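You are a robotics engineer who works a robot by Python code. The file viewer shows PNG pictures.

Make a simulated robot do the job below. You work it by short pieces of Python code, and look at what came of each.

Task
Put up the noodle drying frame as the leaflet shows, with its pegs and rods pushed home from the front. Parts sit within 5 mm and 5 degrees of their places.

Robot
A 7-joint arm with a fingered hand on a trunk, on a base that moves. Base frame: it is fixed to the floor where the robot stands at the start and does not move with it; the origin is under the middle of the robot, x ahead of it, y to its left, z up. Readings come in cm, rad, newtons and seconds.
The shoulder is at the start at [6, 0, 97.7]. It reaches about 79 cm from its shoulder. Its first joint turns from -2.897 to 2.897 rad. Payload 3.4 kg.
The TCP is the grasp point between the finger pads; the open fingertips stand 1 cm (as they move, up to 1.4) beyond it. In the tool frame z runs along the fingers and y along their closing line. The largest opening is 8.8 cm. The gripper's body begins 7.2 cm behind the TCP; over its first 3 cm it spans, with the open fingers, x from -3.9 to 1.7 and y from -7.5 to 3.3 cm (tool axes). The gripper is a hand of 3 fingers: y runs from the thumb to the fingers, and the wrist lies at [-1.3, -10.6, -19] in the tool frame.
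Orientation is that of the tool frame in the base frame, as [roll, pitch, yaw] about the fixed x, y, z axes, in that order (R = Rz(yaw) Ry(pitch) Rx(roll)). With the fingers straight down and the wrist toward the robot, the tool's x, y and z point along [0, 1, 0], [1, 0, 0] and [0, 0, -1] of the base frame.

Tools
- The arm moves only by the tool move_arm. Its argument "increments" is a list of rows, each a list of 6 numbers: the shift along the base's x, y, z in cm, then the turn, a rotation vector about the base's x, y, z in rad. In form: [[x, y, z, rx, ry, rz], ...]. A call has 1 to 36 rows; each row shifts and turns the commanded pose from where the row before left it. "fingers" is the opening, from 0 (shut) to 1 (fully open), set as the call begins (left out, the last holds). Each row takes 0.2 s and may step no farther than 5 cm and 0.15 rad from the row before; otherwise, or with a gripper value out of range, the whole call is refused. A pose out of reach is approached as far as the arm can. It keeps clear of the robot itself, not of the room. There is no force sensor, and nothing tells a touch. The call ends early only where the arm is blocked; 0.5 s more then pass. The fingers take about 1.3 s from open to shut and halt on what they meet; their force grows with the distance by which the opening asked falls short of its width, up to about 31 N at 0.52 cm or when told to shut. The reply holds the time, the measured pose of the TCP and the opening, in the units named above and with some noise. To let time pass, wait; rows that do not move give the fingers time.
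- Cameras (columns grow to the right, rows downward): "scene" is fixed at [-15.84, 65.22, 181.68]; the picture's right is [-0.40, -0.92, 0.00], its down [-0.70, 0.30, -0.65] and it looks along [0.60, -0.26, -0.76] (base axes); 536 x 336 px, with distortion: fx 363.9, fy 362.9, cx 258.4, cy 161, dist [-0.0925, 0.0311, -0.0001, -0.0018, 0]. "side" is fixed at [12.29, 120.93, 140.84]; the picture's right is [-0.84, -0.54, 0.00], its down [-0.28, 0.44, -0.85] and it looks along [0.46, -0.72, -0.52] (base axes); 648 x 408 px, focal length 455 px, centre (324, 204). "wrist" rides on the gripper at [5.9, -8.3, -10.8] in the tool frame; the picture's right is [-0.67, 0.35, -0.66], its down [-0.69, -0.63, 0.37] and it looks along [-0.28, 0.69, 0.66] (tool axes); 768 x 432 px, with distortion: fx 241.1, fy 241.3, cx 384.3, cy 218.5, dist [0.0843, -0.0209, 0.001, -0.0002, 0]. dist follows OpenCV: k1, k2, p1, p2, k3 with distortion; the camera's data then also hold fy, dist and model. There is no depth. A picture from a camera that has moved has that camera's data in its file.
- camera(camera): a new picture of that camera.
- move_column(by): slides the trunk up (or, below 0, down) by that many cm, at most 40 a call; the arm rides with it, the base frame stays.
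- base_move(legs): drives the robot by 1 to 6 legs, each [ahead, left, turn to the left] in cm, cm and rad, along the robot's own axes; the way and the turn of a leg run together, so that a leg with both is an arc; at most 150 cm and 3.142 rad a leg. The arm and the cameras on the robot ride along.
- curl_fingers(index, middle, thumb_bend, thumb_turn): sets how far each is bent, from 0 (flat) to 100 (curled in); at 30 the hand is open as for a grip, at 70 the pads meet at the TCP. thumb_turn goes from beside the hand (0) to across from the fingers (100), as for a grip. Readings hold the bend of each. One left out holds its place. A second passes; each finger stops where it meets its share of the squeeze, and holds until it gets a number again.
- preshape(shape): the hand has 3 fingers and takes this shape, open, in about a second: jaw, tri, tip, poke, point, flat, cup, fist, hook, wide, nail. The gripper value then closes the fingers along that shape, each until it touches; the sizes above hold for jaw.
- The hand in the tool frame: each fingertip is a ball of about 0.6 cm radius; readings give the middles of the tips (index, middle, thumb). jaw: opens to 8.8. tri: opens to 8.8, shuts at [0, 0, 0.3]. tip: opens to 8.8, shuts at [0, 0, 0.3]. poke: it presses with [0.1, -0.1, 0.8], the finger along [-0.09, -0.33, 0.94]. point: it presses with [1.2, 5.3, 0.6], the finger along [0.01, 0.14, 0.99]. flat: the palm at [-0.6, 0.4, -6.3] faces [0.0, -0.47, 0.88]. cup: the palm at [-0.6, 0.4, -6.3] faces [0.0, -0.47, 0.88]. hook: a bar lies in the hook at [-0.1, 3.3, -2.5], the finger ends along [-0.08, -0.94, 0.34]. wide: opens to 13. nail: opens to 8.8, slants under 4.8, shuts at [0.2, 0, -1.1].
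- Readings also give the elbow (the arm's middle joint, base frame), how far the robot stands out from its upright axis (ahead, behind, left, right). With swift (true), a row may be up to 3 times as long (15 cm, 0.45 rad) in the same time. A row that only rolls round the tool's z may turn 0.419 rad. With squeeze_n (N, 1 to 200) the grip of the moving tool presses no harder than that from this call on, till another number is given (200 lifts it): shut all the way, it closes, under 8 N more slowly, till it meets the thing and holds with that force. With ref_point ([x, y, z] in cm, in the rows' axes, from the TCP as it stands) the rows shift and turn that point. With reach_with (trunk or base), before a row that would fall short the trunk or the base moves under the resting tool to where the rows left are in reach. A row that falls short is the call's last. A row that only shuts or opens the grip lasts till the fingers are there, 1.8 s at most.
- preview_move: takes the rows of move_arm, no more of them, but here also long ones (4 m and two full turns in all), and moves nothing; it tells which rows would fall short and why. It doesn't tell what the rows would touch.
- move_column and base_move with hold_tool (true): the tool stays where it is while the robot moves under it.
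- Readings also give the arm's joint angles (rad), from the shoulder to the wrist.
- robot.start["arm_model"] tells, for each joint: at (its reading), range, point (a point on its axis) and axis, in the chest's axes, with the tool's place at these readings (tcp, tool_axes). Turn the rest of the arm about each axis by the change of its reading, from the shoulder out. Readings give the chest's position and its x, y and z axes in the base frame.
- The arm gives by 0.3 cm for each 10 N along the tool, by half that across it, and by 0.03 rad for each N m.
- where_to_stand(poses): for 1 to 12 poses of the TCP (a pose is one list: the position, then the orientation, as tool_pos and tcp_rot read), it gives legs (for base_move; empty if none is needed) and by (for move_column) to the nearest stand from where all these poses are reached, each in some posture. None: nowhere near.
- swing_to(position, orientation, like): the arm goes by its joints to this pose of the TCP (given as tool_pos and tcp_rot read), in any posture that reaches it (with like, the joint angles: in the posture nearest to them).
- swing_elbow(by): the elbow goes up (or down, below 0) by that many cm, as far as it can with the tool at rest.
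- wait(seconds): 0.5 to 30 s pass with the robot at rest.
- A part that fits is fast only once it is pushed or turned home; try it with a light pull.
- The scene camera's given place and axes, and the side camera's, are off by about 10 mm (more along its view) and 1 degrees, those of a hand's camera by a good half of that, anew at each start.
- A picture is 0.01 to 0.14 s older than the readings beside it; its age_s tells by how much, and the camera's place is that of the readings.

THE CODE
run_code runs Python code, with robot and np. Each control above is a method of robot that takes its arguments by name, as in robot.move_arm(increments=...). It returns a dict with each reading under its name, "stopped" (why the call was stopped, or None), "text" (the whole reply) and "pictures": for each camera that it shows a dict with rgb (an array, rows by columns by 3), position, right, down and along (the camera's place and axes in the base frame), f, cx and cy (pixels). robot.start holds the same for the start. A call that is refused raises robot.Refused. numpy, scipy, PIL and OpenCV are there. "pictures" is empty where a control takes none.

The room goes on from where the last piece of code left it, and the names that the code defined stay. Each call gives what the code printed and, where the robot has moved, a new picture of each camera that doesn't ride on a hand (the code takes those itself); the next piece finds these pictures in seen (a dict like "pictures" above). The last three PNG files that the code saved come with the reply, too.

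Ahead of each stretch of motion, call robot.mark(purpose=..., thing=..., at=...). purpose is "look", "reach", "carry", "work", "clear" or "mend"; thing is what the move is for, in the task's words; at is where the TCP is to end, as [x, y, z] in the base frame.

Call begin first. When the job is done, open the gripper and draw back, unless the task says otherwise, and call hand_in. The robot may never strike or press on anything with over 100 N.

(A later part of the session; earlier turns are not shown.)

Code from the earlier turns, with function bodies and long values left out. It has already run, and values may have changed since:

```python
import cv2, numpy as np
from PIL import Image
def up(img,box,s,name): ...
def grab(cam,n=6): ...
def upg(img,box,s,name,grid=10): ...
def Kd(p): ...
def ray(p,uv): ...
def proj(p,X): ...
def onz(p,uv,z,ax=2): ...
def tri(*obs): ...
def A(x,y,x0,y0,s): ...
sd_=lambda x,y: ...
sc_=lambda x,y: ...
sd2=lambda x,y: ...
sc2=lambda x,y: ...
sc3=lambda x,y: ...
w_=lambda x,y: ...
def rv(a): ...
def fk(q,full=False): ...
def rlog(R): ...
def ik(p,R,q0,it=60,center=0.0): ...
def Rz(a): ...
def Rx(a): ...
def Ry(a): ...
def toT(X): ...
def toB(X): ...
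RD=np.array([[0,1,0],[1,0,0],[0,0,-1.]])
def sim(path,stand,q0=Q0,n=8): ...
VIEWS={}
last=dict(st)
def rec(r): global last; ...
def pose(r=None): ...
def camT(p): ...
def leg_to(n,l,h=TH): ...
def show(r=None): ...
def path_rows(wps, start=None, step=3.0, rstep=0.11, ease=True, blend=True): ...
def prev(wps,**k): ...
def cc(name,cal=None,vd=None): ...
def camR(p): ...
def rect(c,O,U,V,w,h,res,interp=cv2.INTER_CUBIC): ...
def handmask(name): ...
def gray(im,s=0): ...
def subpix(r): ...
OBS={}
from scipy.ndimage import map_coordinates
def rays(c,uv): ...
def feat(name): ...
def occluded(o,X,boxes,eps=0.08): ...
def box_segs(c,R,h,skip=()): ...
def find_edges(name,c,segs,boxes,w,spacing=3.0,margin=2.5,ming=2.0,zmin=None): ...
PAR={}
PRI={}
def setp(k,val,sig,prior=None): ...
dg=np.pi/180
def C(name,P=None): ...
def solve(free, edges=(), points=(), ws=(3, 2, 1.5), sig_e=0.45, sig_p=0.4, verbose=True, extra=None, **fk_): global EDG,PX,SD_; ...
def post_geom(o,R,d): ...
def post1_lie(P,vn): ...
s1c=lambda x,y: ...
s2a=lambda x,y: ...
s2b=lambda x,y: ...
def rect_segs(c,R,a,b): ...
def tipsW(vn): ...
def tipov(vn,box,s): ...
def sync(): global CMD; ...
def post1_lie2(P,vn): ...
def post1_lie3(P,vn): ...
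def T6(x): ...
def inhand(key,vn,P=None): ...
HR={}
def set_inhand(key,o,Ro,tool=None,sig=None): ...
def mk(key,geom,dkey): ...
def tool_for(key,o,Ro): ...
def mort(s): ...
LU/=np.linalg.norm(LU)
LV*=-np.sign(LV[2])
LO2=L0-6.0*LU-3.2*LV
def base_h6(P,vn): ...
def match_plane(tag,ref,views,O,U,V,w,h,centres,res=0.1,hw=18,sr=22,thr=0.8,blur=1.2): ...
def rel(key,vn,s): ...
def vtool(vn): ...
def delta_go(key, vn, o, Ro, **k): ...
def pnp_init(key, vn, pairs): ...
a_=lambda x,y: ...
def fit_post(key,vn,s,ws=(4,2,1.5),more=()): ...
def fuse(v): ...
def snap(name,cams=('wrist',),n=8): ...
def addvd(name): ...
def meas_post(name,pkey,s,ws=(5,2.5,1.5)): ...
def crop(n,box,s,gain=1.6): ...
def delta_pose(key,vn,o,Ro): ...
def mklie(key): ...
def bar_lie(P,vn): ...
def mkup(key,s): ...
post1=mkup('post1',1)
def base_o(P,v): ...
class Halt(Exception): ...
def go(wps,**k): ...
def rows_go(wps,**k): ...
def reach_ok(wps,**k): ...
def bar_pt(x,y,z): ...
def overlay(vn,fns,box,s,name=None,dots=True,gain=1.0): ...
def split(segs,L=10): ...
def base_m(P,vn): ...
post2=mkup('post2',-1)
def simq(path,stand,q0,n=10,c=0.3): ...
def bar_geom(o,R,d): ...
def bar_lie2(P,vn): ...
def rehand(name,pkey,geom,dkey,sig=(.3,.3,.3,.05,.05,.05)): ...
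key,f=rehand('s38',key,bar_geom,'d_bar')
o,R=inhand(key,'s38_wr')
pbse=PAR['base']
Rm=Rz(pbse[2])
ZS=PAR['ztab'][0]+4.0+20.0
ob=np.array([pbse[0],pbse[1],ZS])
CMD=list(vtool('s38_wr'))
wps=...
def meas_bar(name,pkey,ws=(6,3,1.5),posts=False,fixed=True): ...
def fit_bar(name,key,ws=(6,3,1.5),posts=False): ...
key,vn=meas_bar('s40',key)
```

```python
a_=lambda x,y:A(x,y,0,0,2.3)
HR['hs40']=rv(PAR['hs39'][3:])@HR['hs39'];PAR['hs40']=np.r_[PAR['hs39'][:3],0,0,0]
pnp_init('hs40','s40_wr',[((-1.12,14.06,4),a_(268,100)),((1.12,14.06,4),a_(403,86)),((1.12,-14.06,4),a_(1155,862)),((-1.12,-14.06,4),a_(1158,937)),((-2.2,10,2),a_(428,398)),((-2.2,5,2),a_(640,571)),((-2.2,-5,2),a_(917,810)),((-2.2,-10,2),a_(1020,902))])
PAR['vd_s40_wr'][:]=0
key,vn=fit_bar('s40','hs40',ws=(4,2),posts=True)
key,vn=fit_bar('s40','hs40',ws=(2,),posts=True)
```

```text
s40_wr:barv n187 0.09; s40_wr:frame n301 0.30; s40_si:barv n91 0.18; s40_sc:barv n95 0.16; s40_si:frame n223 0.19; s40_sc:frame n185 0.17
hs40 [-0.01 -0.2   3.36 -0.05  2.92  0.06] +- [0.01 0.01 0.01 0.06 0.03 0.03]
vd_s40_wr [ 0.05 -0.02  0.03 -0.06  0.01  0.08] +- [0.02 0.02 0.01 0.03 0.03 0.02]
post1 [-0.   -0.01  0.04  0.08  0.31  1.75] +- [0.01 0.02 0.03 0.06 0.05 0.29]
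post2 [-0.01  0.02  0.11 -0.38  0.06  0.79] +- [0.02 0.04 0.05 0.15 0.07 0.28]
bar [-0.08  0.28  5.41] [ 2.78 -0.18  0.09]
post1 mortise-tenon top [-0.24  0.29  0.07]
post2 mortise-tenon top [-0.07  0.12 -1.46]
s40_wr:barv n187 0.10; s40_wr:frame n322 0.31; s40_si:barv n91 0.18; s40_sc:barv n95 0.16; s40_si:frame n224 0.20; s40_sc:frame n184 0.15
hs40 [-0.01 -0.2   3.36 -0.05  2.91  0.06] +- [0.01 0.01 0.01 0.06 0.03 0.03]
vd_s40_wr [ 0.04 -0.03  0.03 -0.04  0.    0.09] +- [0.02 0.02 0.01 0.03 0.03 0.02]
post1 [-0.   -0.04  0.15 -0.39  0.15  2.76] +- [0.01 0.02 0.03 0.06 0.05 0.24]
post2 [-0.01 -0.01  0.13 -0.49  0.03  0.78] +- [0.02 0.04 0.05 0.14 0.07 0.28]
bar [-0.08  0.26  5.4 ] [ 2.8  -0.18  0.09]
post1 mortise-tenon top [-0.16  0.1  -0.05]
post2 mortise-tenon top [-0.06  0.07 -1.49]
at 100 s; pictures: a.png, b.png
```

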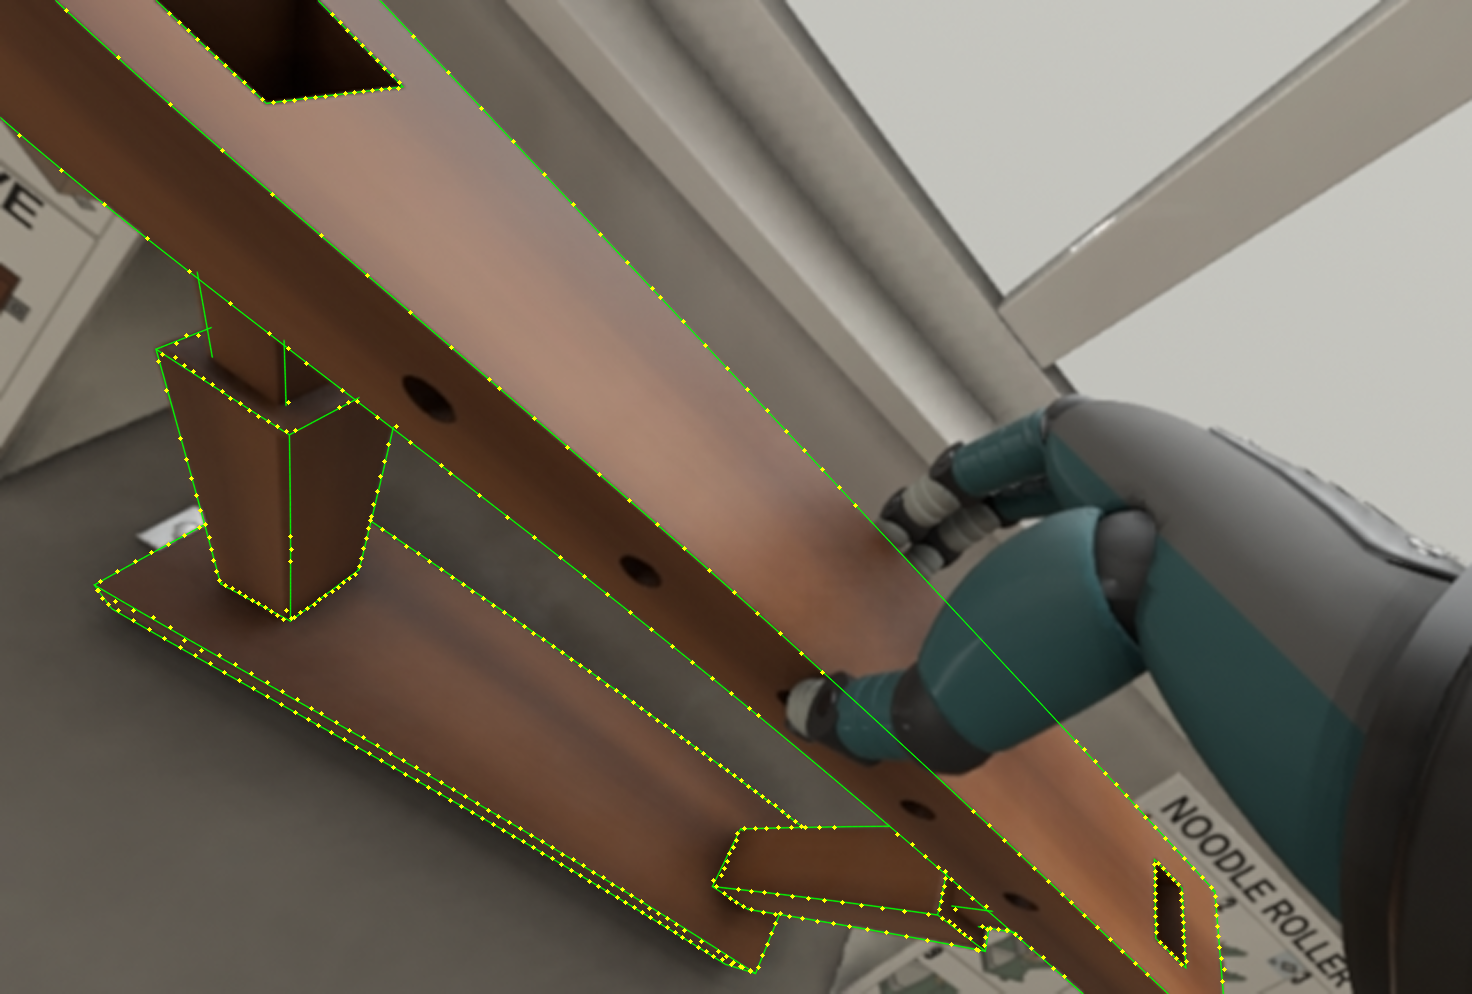

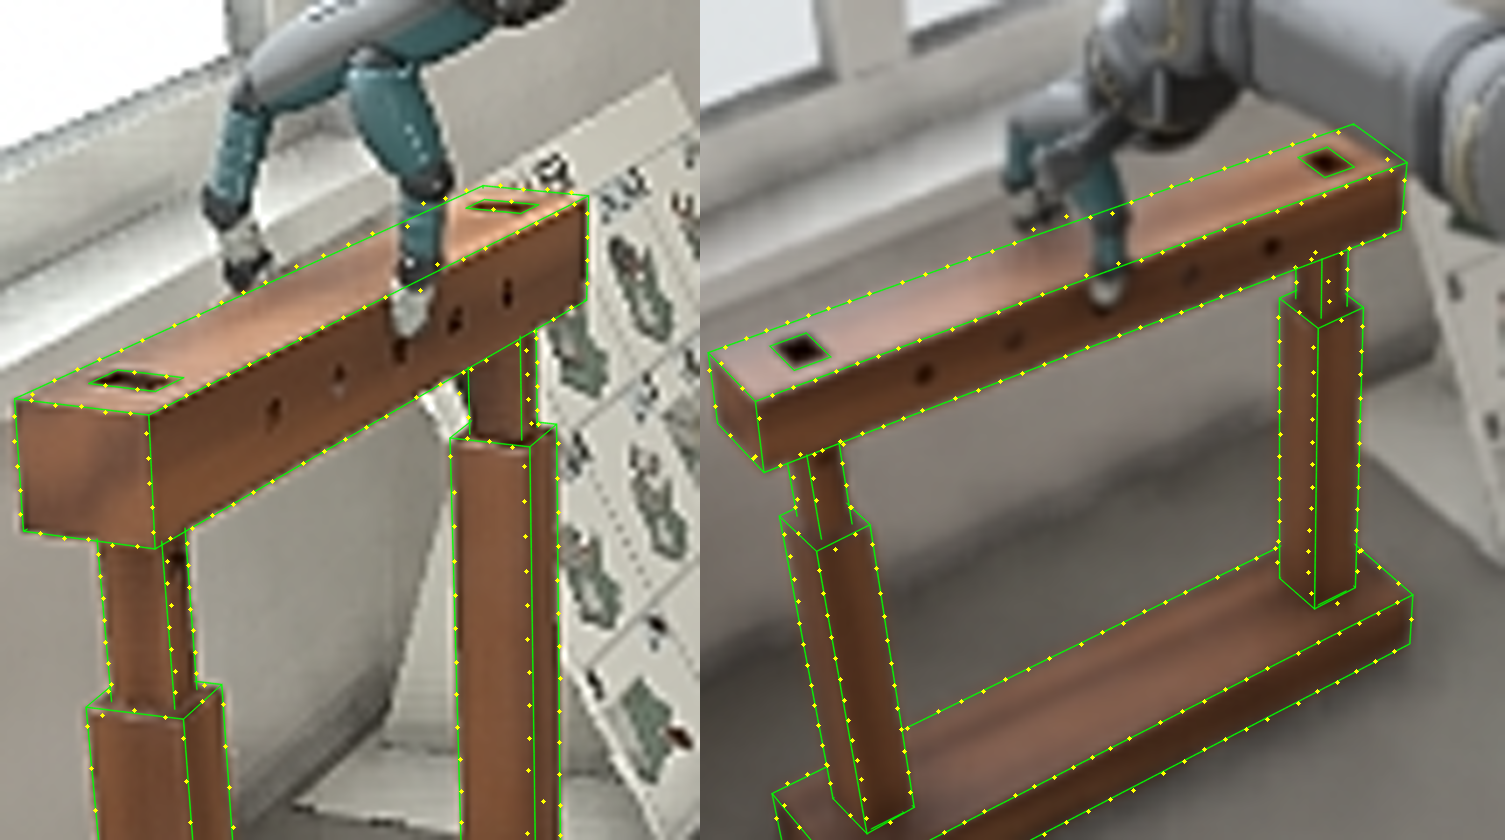

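```python
robot.mark(purpose='work',thing='top bar',at=toB([85.85,13.95,105.4]).tolist())
seq=[(0.04,0.1,5.42,2.8),(0.05,0.0,5.42,2.8),(0.05,0.0,5.38,2.4),(0.04,0.0,5.2,1.6),(0.03,0.0,5.0,0.8),(0.03,0.0,4.8,0.0)]
rows_go([delta_pose(key,vn,ob+[a,b,h],Rx(r_*dg)@Rm) for a,b,h,r_ in seq]);print(last['fingertips'])
def multi_init(key,vn,f,cands,w=5):
    best=None;x0=PAR[key].copy()
    for c_ in cands:
        PAR[key]=x0+c_;segs,boxes=f(PAR,vn);e=find_edges(vn,C(vn),segs,boxes,w)
        sc=np.minimum(e[:,6],8).sum() if len(e) else 0
        if best is None or sc>best[0]: best=(sc,x0+c_)
    PAR[key]=best[1];PRI[key]=(best[1].copy(),PRI[key][1])
def meas_bar(name,pkey,posts=False):
    snap(name,('wrist','side','scene'));vn=name+'_wr';key,f=rehand(name,pkey,bar_geom,'d_bar')
    multi_init(key,vn,f,[np.array([a*dg*3.0,0,0,0,a*dg,0]) for a in np.arange(-4,4.1,0.5)],w=3)
    return fit_bar(name,key,(5,3,1.5),posts)
key,vn=meas_bar('s41',key,True)
```

```text
stopped None t 101.9 T pos [ 85.86  13.86 110.08] rv vs RD [-3.04 -0.38 -0.09] grip 3.24 q [-0.405, 0.593, -0.489, 1.21, 0.25, 0.747, -0.052] base [21.77  8.28] 0.237 chest z 111.31
   meas-cmd [ 0.11 -0.05 -0.09] [-0.09 -0.2   0.12]
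[[0.57, 2.29, 0.3], [-0.83, 2.34, 0.45], [-0.06, -2.73, 0.31]]
s41_wr:barv n193 0.10; s41_wr:frame n340 0.33; s41_si:barv n99 0.18; s41_sc:barv n92 0.15; s41_si:frame n218 0.22; s41_sc:frame n179 0.21
hs41 [-0.07 -0.2   3.37  0.02 -1.39 -0.08] +- [0.01 0.01 0.01 0.06 0.03 0.02]
vd_s41_wr [ 0.03 -0.06  0.07 -0.02  0.07  0.11] +- [0.02 0.02 0.01 0.03 0.03 0.02]
post1 [-0.02 -0.05  0.17  0.2   0.23 -0.96] +- [0.01 0.02 0.03 0.05 0.04 0.18]
post2 [-0.    0.02  0.17  0.32  0.03  0.63] +- [0.02 0.04 0.05 0.14 0.07 0.27]
bar [ 0.05 -0.22  4.77] [-1.33 -0.1  -0.01]
post1 mortise-tenon top [-0.03 -0.1  -1.78]
post2 mortise-tenon top [ 0.03 -0.08 -1.08]
at 102 s; pictures: scene, side, a.png, b.png
```

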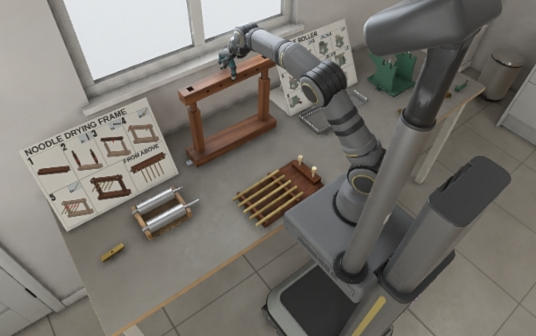

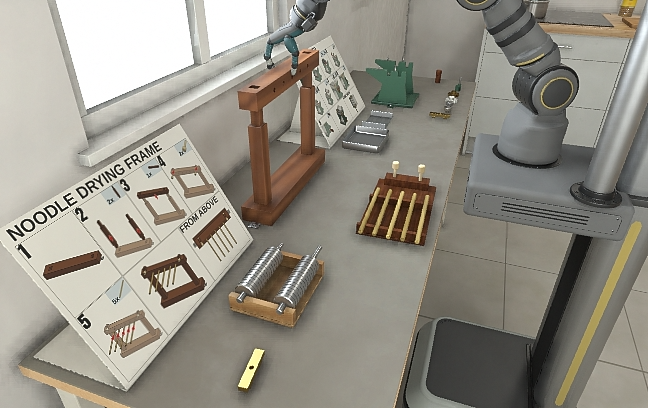

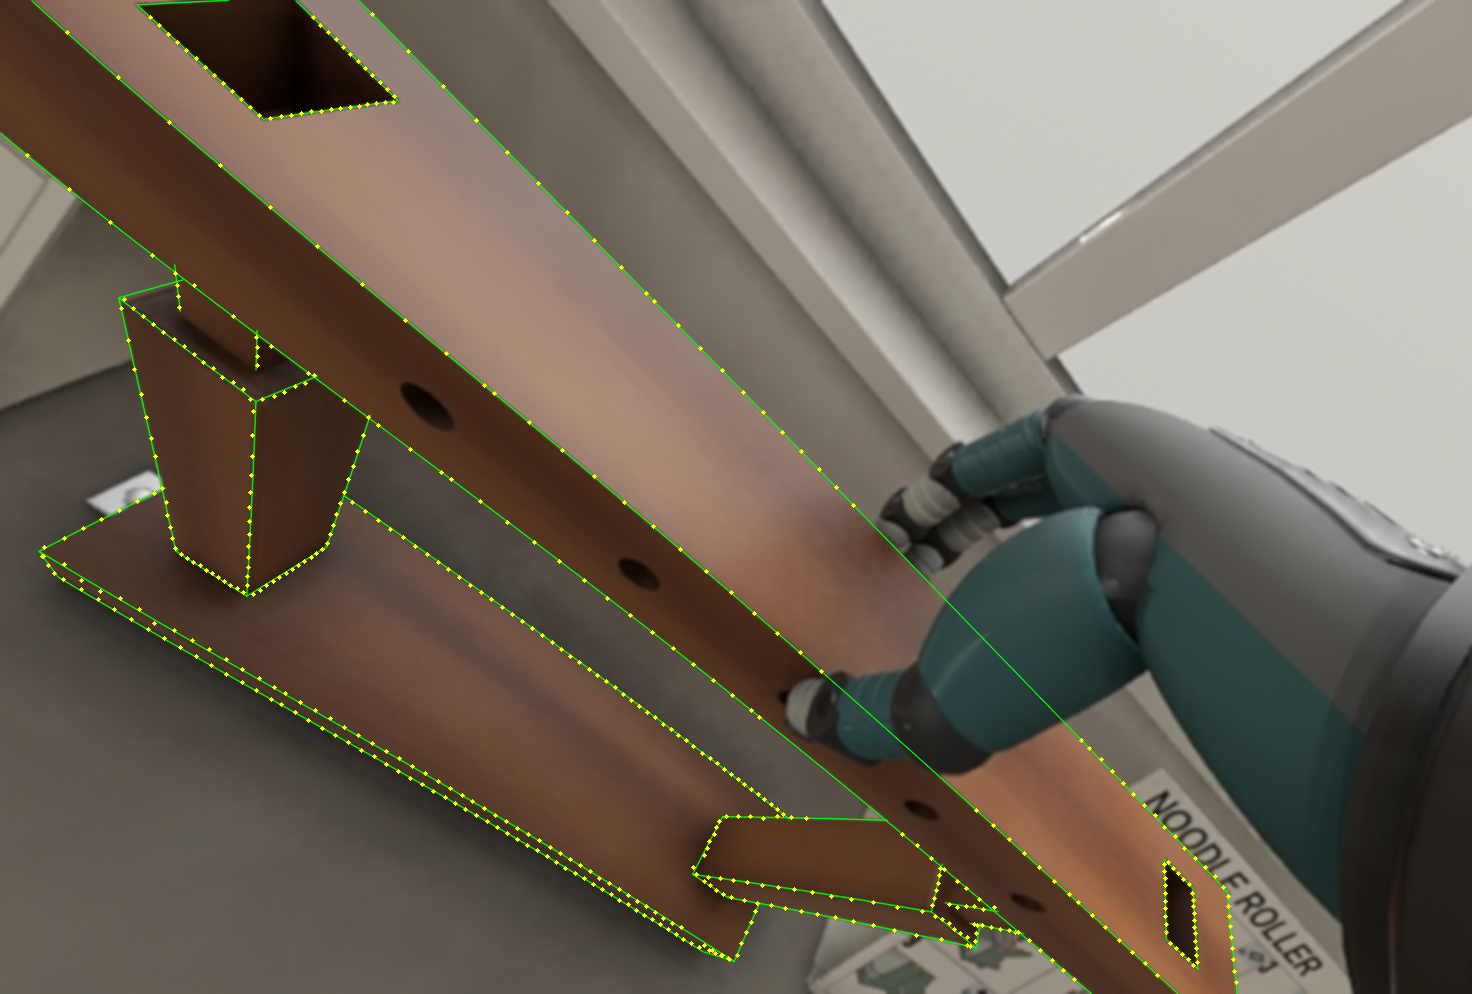

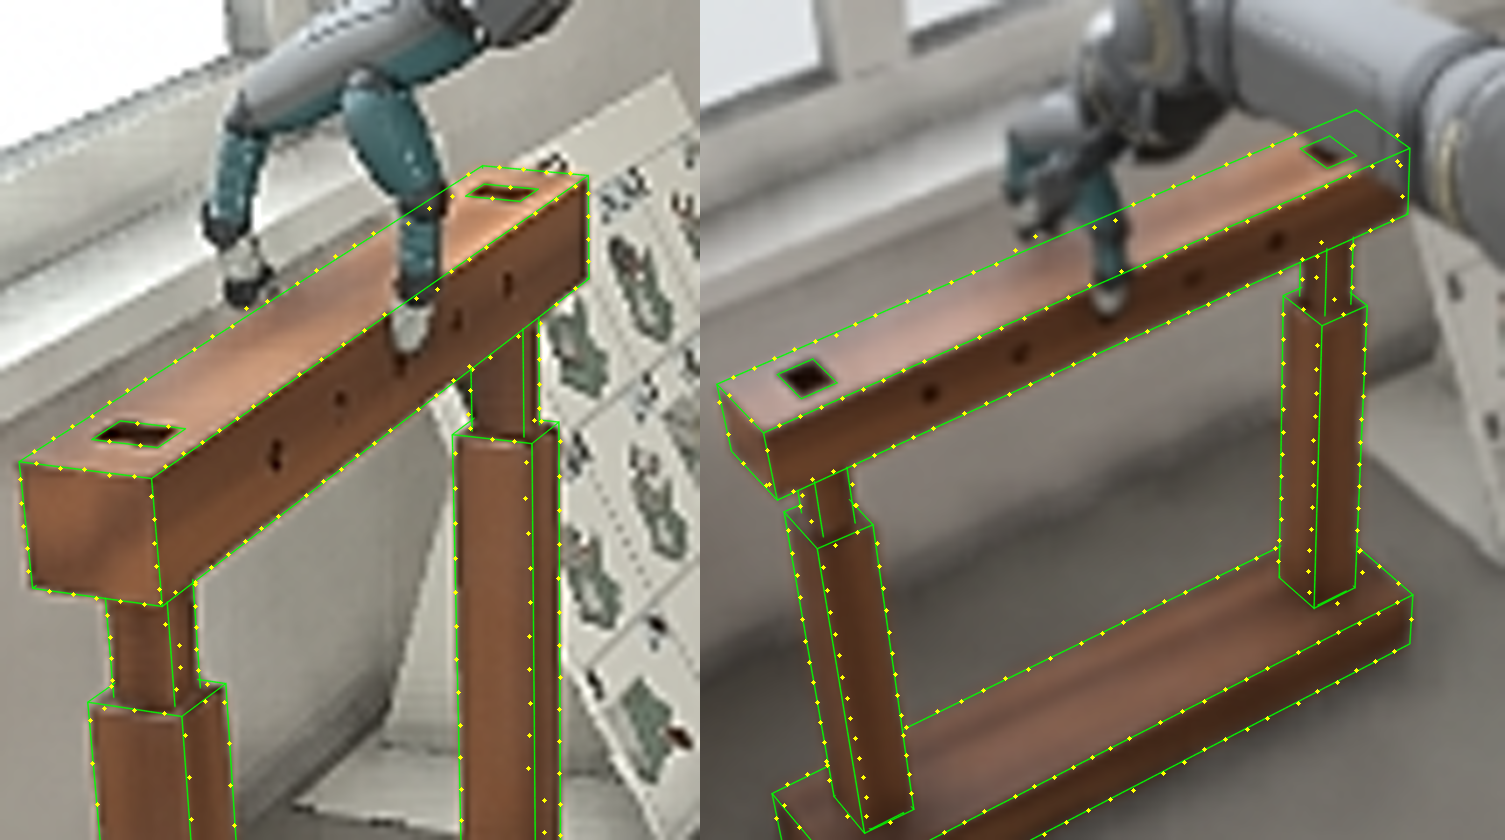

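```python
go([delta_pose(key,vn,ob+[0.03,0,4.0],Rm),delta_pose(key,vn,ob+[0.03,0,-0.2],Rm)],step=0.5);print(last['fingertips'])
key,vn=meas_bar('s42',key,False)
```

```text
stopped None t 104.7 T pos [ 85.8   13.99 105.48] rv vs RD [-1.83 -0.21  0.02] grip 3.25 q [-0.384, 0.623, -0.445, 1.311, 0.286, 0.616, -0.08] base [21.77  8.28] 0.237 chest z 111.32
   meas-cmd [ 0.05 -0.07  0.27] [-0.22 -0.13  0.22]
[[0.57, 2.29, 0.3], [-1.0, 2.34, 0.29], [0.04, -2.61, 0.18]]
s42_wr:barv n150 0.16; s42_wr:frame n309 0.30; s42_si:barv n89 0.19; s42_sc:barv n87 0.19
hs42 [-0.08 -0.2   3.36  0.    0.01  0.31] +- [0.01 0.01 0.01 0.07 0.04 0.03]
vd_s42_wr [ 0.07 -0.05  0.01  0.04  0.06  0.1 ] +- [0.01 0.01 0.01 0.02 0.01 0.02]
bar [ 0.01 -0.04  0.05] [-0.04  0.07 -0.19]
post1 mortise-tenon top [-0.02  0.1  -6.16]
post2 mortise-tenon top [-0.05  0.1  -6.14]
at 105 s; pictures: scene, side, a.png, b.png
```

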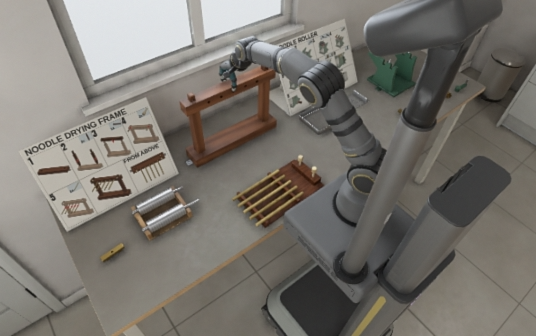

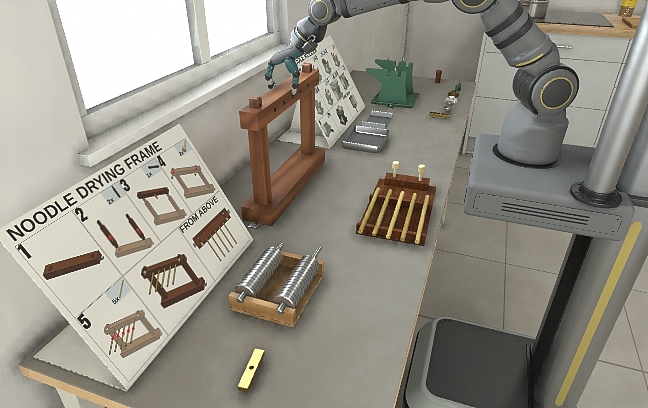

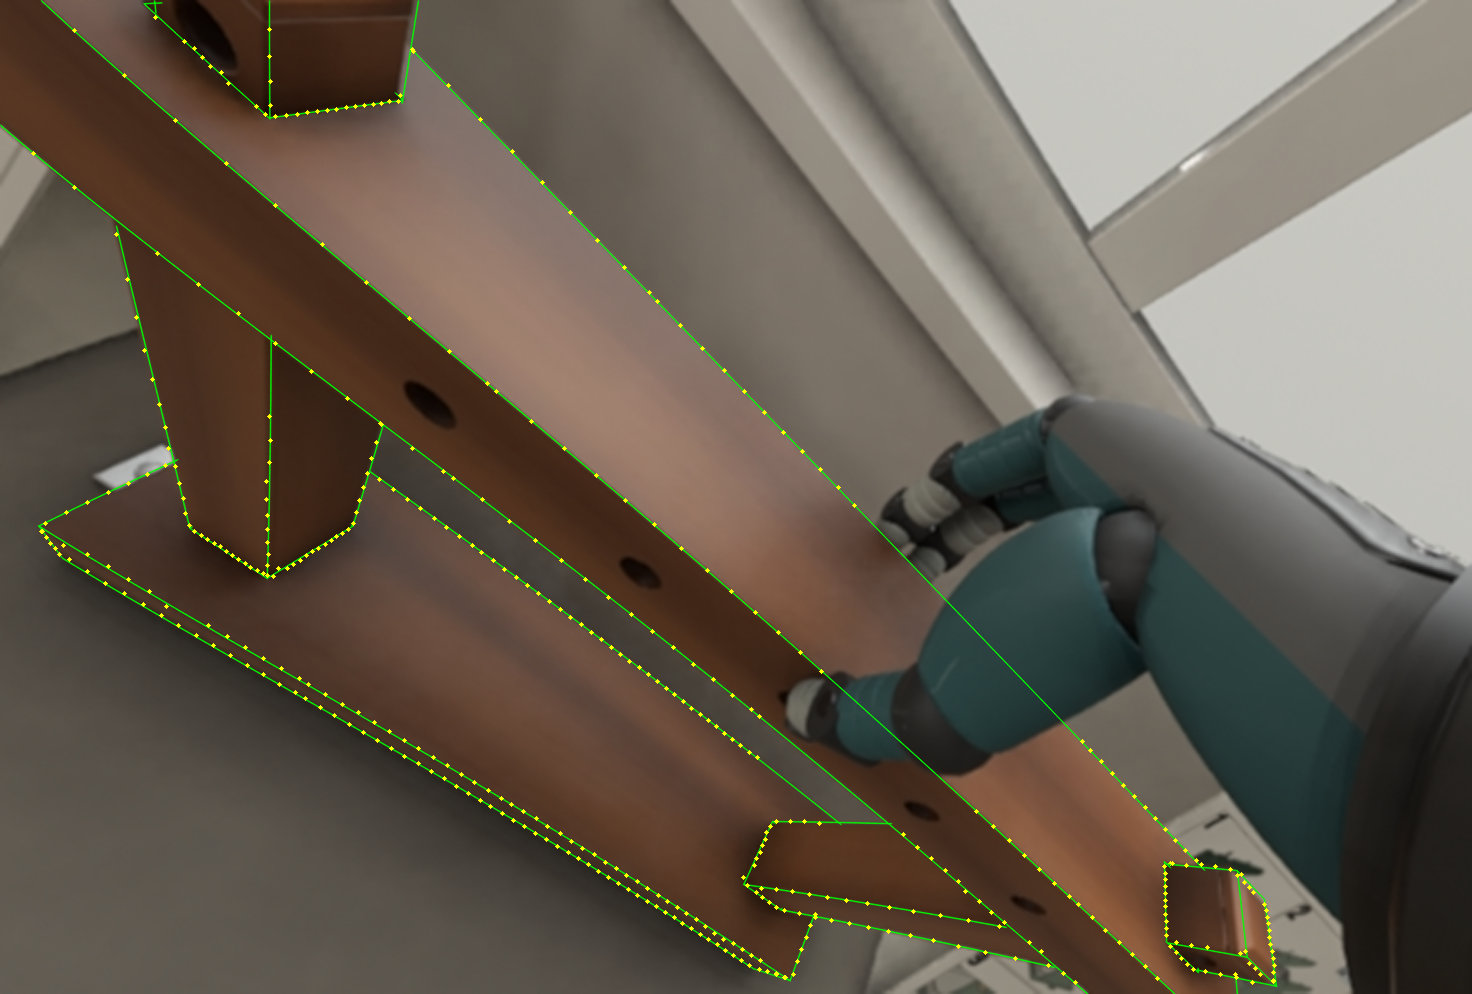

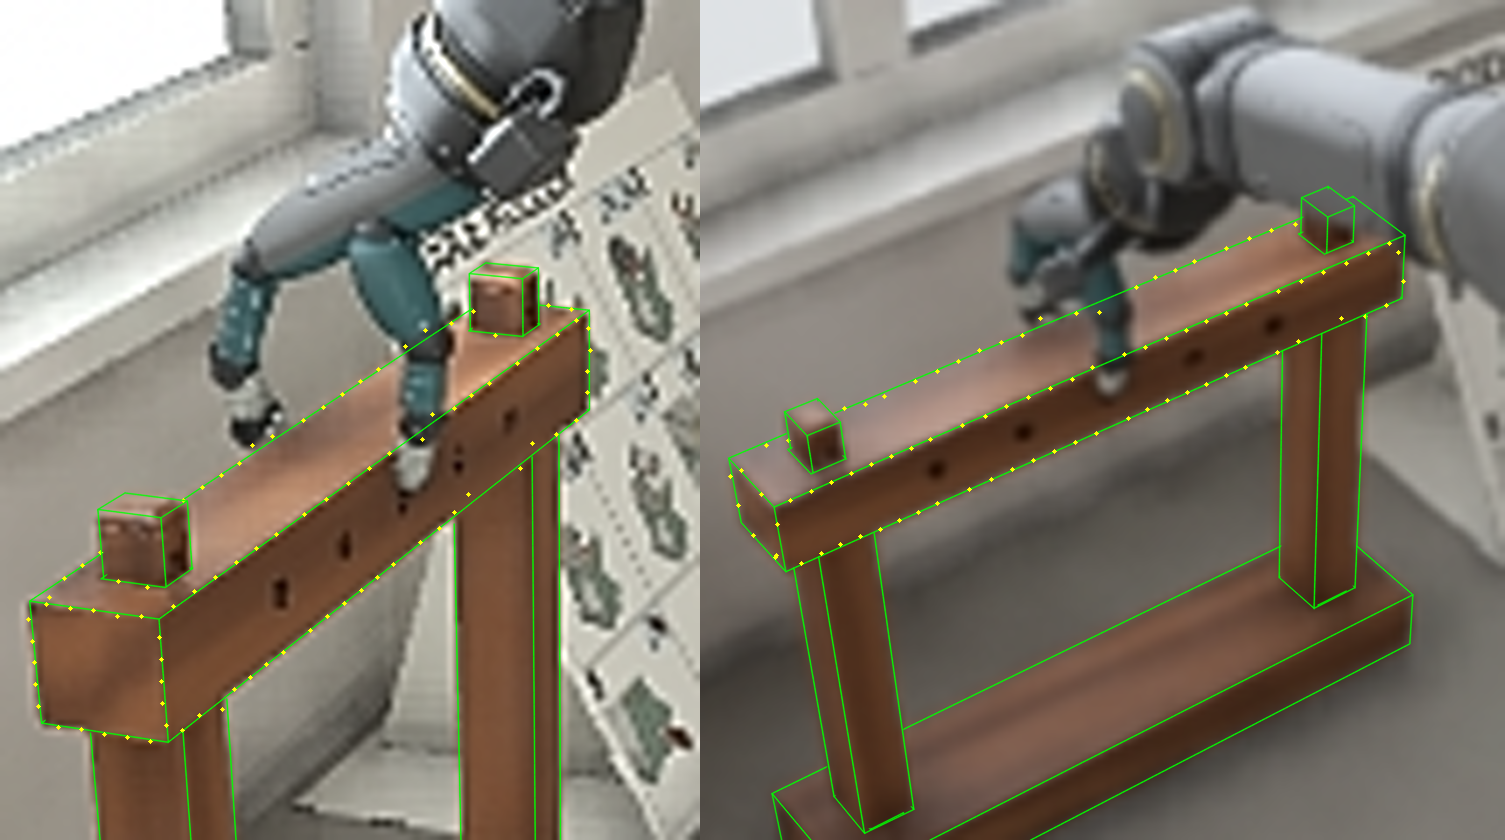

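```python
O_=LO2+26.5*LU+19*LV
Image.fromarray(np.vstack([rect(C('s5_wr'),O_+2*LU,LU,LV,16,11,0.0135)[0][:420],rect(C('s17_wr'),O_+2*LU,LU,LV,16,11,0.0135)[0][:520]])).save('a.png')
Image.fromarray(np.hstack([crop('s19_wr',(110,335,210,432),6,1.2),crop('s20_wr',(0,0,70,97),6,1.2),crop('s1_wr',(520,400,600,432),6,1.2)[:,:].repeat(1,0)[:0].reshape(582,0,3) if 0 else crop('s19_si',(383,152,433,200),12,1.0)[:576].take(np.clip(np.arange(582),0,575),0)])).save('b.png')
ims=[]
for v in('s37_wr','s38_wr'):
    s=-1 if v=='s37_wr' else 1
    mm_=mort(s)[0];ims.append(np.clip(rect(C(v),mm_+[-1.1,1.5,26.6],[0,-1,0],[0,0,-1],3,4,0.01)[0]*2.5,0,255).astype(np.uint8))
for v,s in(('s42_wr',1),('s39_wr',1)):
    mm_=mort(s)[0];ims.append(np.clip(rect(C(v),mm_+[-1.1,1.5,26.6],[0,-1,0],[0,0,-1],3,4,0.01)[0]*2.5,0,255).astype(np.uint8))
Image.fromarray(np.hstack(ims)).save('c.png');print(mort(1)[0])
```

```text
[85.64 28.79 81.99]
at 105 s; pictures: a.png, b.png, c.png
```

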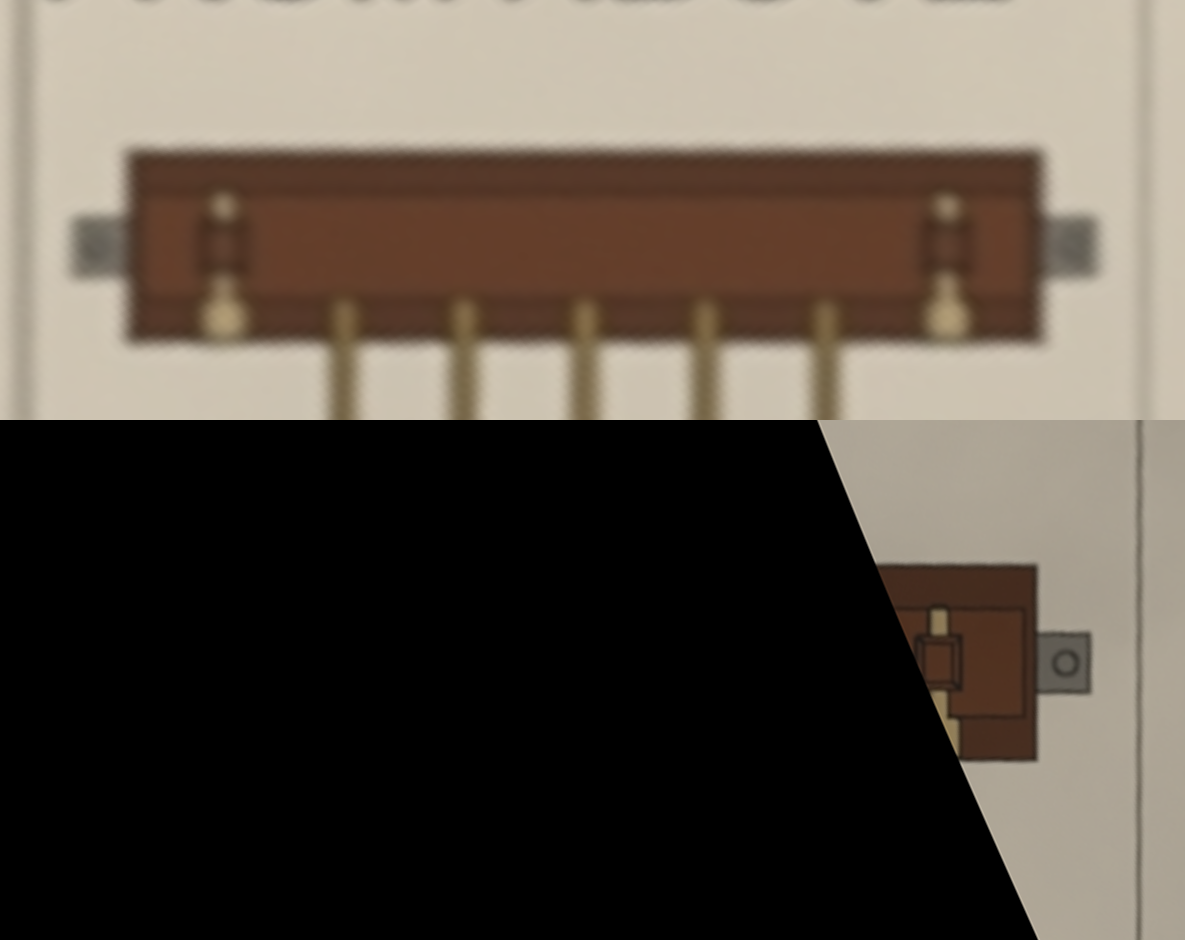

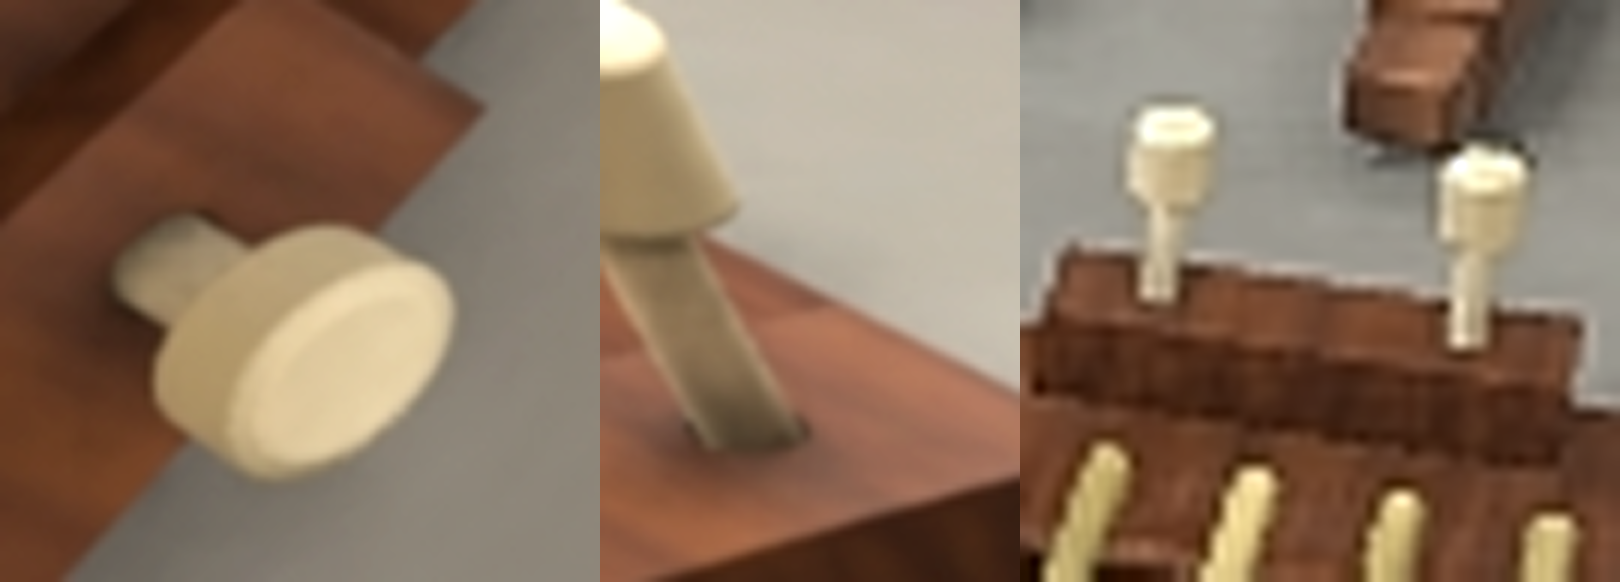

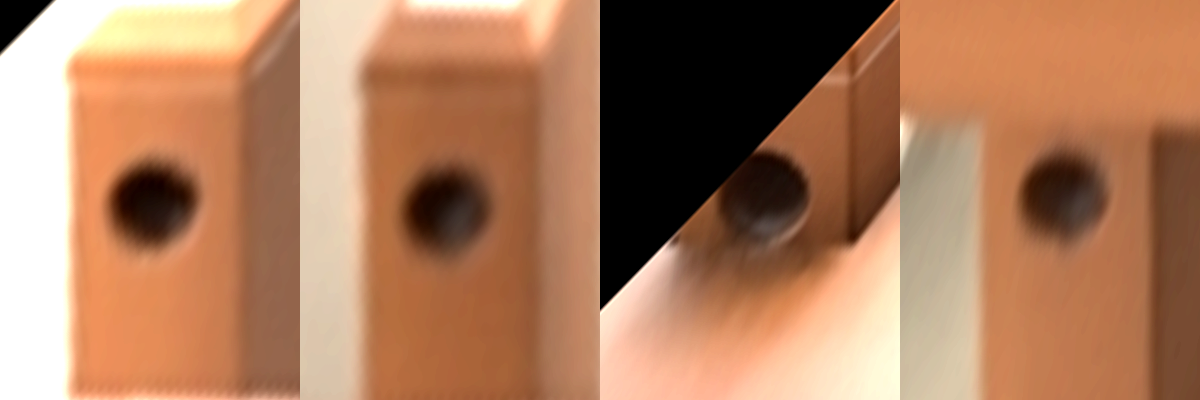

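```python
def unit(v): return v/np.linalg.norm(v)
def cyl_sil(a,b,r,cam):
    ax=unit(b-a);w=cam-a;w=w-ax*(w@ax);d=np.linalg.norm(w);w/=d;u=np.cross(ax,w);s=r/d;c_=np.sqrt(1-s*s)
    return [(a+r*(s*w+k*c_*u),b+r*(s*w+k*c_*u)) for k in(1,-1)]
def arc(c0,ax,r,cam,a0,a1,n=5):
    w=cam-c0;w=unit(w-ax*(w@ax));u=np.cross(ax,w);out=[]
    for t in np.radians(np.linspace(a0,a1,n)):
        p=c0+r*(np.cos(t)*w+np.sin(t)*u);tg=(-np.sin(t)*w+np.cos(t)*u)*0.004;out.append((p-tg,p+tg))
    return out
def cap(c0,out_ax,r,cam,n=5):
    # outline of a cylinder's end: the far half if the end faces the camera, else the near half
    return arc(c0,out_ax,r,cam,130,230,n) if (cam-c0)@out_ax>0 else arc(c0,out_ax,r,cam,-50,50,n)
def find_edges(name,c,segs,boxes,w,spacing=3.0,margin=2.5,ming=2.0,zmin=None):
    F=feat(name);hm=handmask(name);H,W=hm.shape;res=[]
    hm=cv2.dilate(hm,np.ones((5,5),np.uint8))
    offs=np.arange(-w-1,w+1.01,0.25)
    for k,(a,b) in enumerate(segs):
        if min((a-c['position'])@c['along'],(b-c['position'])@c['along'])<2: continue
        tiny=np.linalg.norm(b-a)<0.02
        uv=proj(c,[a,b]);L=min(np.linalg.norm(uv[1]-uv[0]),600)
        if L<2*margin+1 and not tiny: continue
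        n=1 if tiny else int(np.clip((L-2*margin)/spacing+1,1,14));ts=np.linspace(margin/L,1-margin/L,n) if n>1 else np.array([.5])
        X=a+ts[:,None]*(b-a);p=proj(c,X);t=proj(c,X+unit(b-a)*1e-3)-p;t/=np.linalg.norm(t,axis=1)[:,None];nr=np.c_[-t[:,1],t[:,0]]
        ok=~occluded(c['position'],X,boxes)&(p[:,0]>4)&(p[:,0]<W-5)&(p[:,1]>4)&(p[:,1]<H-5)
        cam=(X-c['position'])@c['R'];ok&=np.hypot(cam[:,0],cam[:,1])<1.9*cam[:,2]
        for i in np.where(ok)[0]:
            if hm[int(p[i,1]),int(p[i,0])]: continue
            G=p[i]+offs[:,None,None]*nr[i]+(np.array([-1.2,-.6,0,.6,1.2])*(.4 if tiny else 1))[None,:,None]*t[i]
            pr=np.stack([map_coordinates(f,[G[...,1],G[...,0]],order=1,mode='nearest').mean(1) for f in F])
            g=np.linalg.norm(pr[:,6:]-pr[:,:-6],axis=0)/1.5;o=offs[3:-3]
            pk=[j for j in range(1,len(g)-1) if g[j]>=g[j-1] and g[j]>g[j+1] and g[j]>ming]
            if not pk: continue
            j=max(pk,key=lambda j:g[j]*np.exp(-.5*(o[j]/(0.7*w))**2))
            lo,hi=max(0,j-4),min(len(g),j+5);ww=np.clip(g[lo:hi]-.7*g[j],0,None);oo=(ww*o[lo:hi]).sum()/ww.sum()
            res.append((k,ts[i],*(p[i]+oo*nr[i]),*nr[i],g[j]))
    return np.array(res).reshape(-1,7)
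# peg frame: origin under the head, z toward the tip. dims: head r, head length, shaft r, shaft length
setp('d_peg',[0.9,1.7,0.4,4.5],np.array([.1,.3,.05,.3]))
def peg_segs(o,z,d,cam,show=None):
    top=o-z*d[1];L=d[3] if show is None else show
    s=cyl_sil(top+z*.15,o-z*.05,d[0],cam)+cyl_sil(o+z*.1,o+z*(L-.15),d[2],cam)+cap(top,-z,d[0]-.03,cam)+cap(o,z,d[0],cam)
    if show is None: s+=cap(o+z*d[3],z,d[2]-.06,cam,3)
    x=unit(np.cross(z,[.3,.5,.8]));w=cam-o;w=unit(w-z*(w@z));R=np.c_[w,np.cross(z,w),z]
    return s,[(o-z*d[1]/2,R,np.array([d[0]*.85,d[0]*.6,d[1]/2]))]
def mkpegst(key):
    def f(P,vn): return peg_segs(P[key],np.array([0,0,-1.]),P['d_peg'],C(vn)['position'],show=2.0)
    f.__name__=key;return f
for i in(1,2):
    X=tri((C('s0_si'),OBS[f'peg{i}']['s0_si']),(C('s0_sc'),OBS[f'peg{i}']['s0_sc']))[0];print(X);setp(f'pegst{i}',X-[0,0,1.7],1.0)
pegst1,pegst2=mkpegst('pegst1'),mkpegst('pegst2')
solve(['pegst1','pegst2','d_peg'],edges=[(v,f) for v in('s19_si','s19_sc','s19_wr','s20_wr','s1_wr','s30_wr','s31_wr') for f in(pegst1,pegst2)],ws=(5,3,1.5),margin=1.0,spacing=2)
Image.fromarray(np.hstack([overlay('s19_wr',[pegst1],(110,335,210,432),6),overlay('s20_wr',[pegst1],(0,0,70,97),6),overlay('s19_si',[pegst1,pegst2],(383,152,433,200),12)[np.clip(np.arange(582),0,575)]])).save('b.png')
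Image.fromarray(np.vstack([np.hstack([VIEWS[v]['rgb'] for v in('s18_wr','s30_wr')]),np.hstack([VIEWS[v]['rgb'] for v in('s31_wr','s38_wr')])])).save('a.png')
```

```text
[58.62  2.45 85.12]
[51.66  2.09 85.08]
s19_si:pegst1 n18 0.39; s19_si:pegst2 n18 0.27; s19_sc:pegst1 n12 0.21; s19_sc:pegst2 n12 0.15; s19_wr:pegst1 n27 0.43; s20_wr:pegst1 n28 0.57; s1_wr:pegst1 n19 0.54; s30_wr:pegst1 n14 1.05; s31_wr:pegst1 n13 1.29
pegst1 [58.47  2.42 83.45] +- [0.   0.01 0.01]
pegst2 [51.5   2.27 83.58] +- [0.05 0.12 0.09]
d_peg [0.9  1.65 0.46 4.5 ] +- [0.   0.03 0.01 0.3 ]
at 105 s; pictures: b.png, a.png
```

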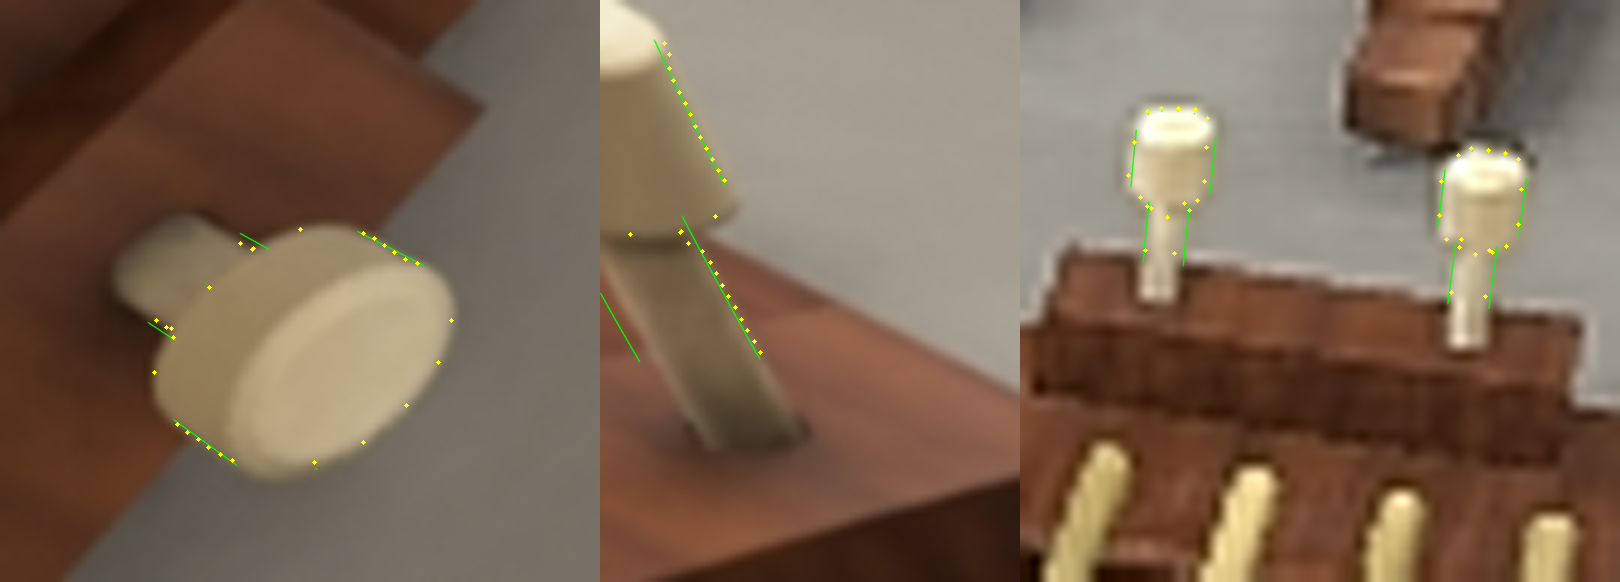

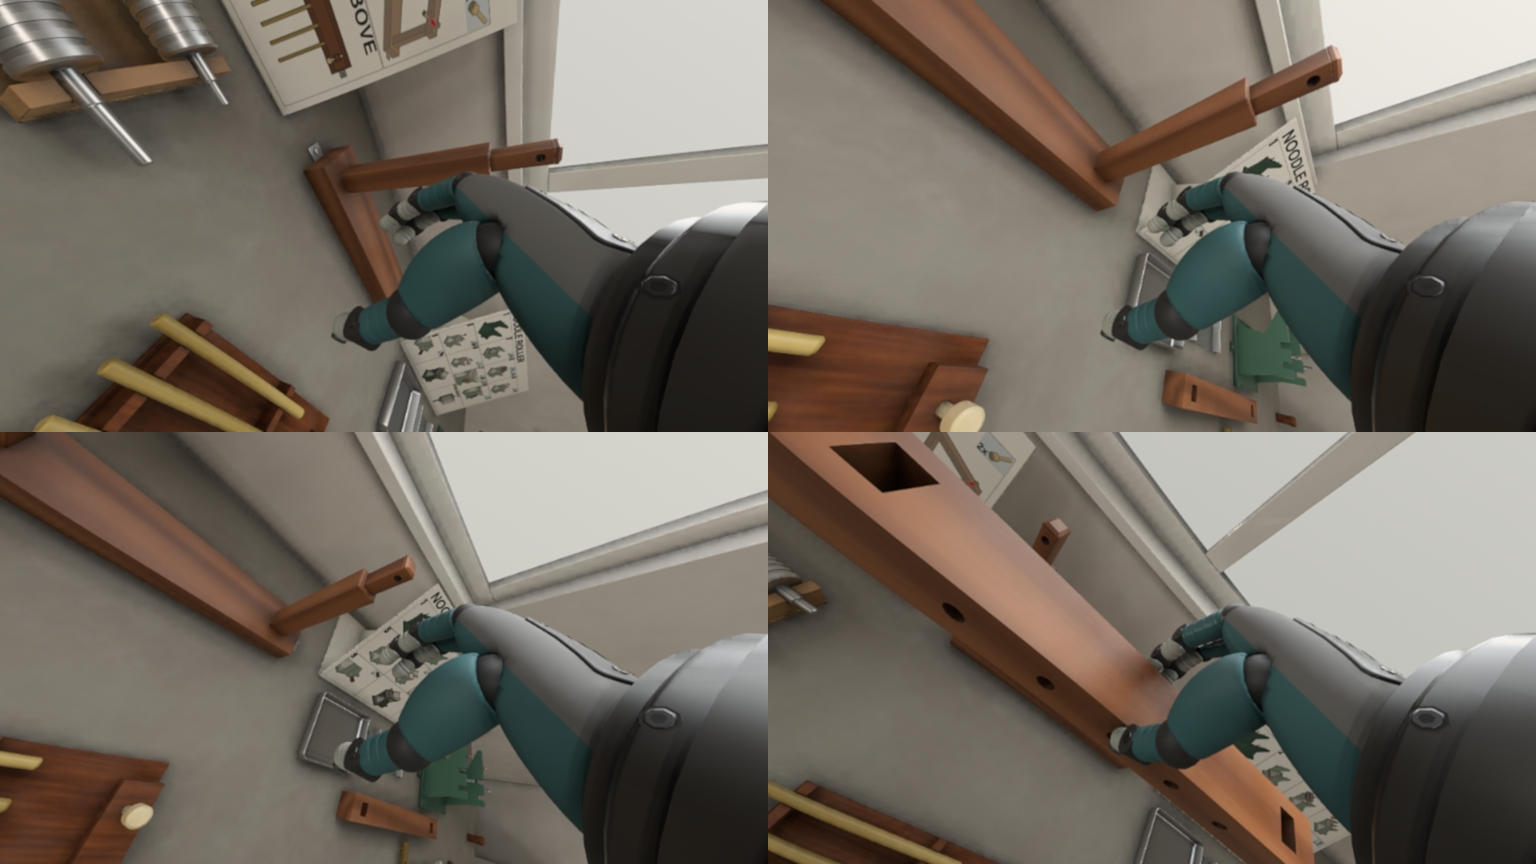

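```python
PAR['d_peg'][:]=[0.9,1.75,0.4,4.5];PRI['d_peg']=(PAR['d_peg'].copy(),np.array([.02,.2,.01,.3]))
RY=Rz(-np.pi/2)@RD           # fingers down, x along n
RH=Ry(-np.pi/2)@RY           # fingers toward the frame, index on top
print(RH)
robot.mark(purpose='clear',thing='top bar',at=toB([85.8,14,111]).tolist())
p0,R0c=CMD
rows_go([(p0+[0,0,0.15],R0c),(p0+[0,0,0.2],R0c),(p0+[0,0,0.2],R0c)],fingers=0.76)
assert last['grip_width']>6
snap('s43',('wrist','side','scene'));sync();p0,R0c=CMD
pk=PAR['pegst1']+[0.15,0,1.75]
wps=[(p0+[0,0,2],R0c),(p0+[-1,0,5.5],R0c),(p0+[-9,-2,5.5],Rz(-0.3)@RD),(pk+[0,0,10],RY),(pk+[0,0,3.2],RY)]
hR=np.array([85.65-2.2-2,-1.2,106.5])
reach_ok(wps,step=2.5)
reach_ok(wps+[(pk+[0,0,-0.4],RY),(pk+[0,0,7],RY),(hR-[8,0,0],RH),(hR+[1,0,0],RH)],step=4.9,rstep=0.149,ease=False)
```

```text
[[ 0.  0.  1.]
 [ 0. -1.  0.]
 [ 1.  0. -0.]]
stopped None t 105.8 T pos [ 85.83  13.89 105.51] rv vs RD [-1.83 -0.15 -0.09] grip 6.57 q [-0.386, 0.623, -0.447, 1.309, 0.283, 0.62, -0.077] base [21.77  8.28] 0.237 chest z 111.31
   meas-cmd [ 0.09 -0.17  0.1 ] [-0.22 -0.07  0.1 ]
22 rows; every row is in reach
28 rows; every row is in reach
at 106 s; pictures: scene, side
```

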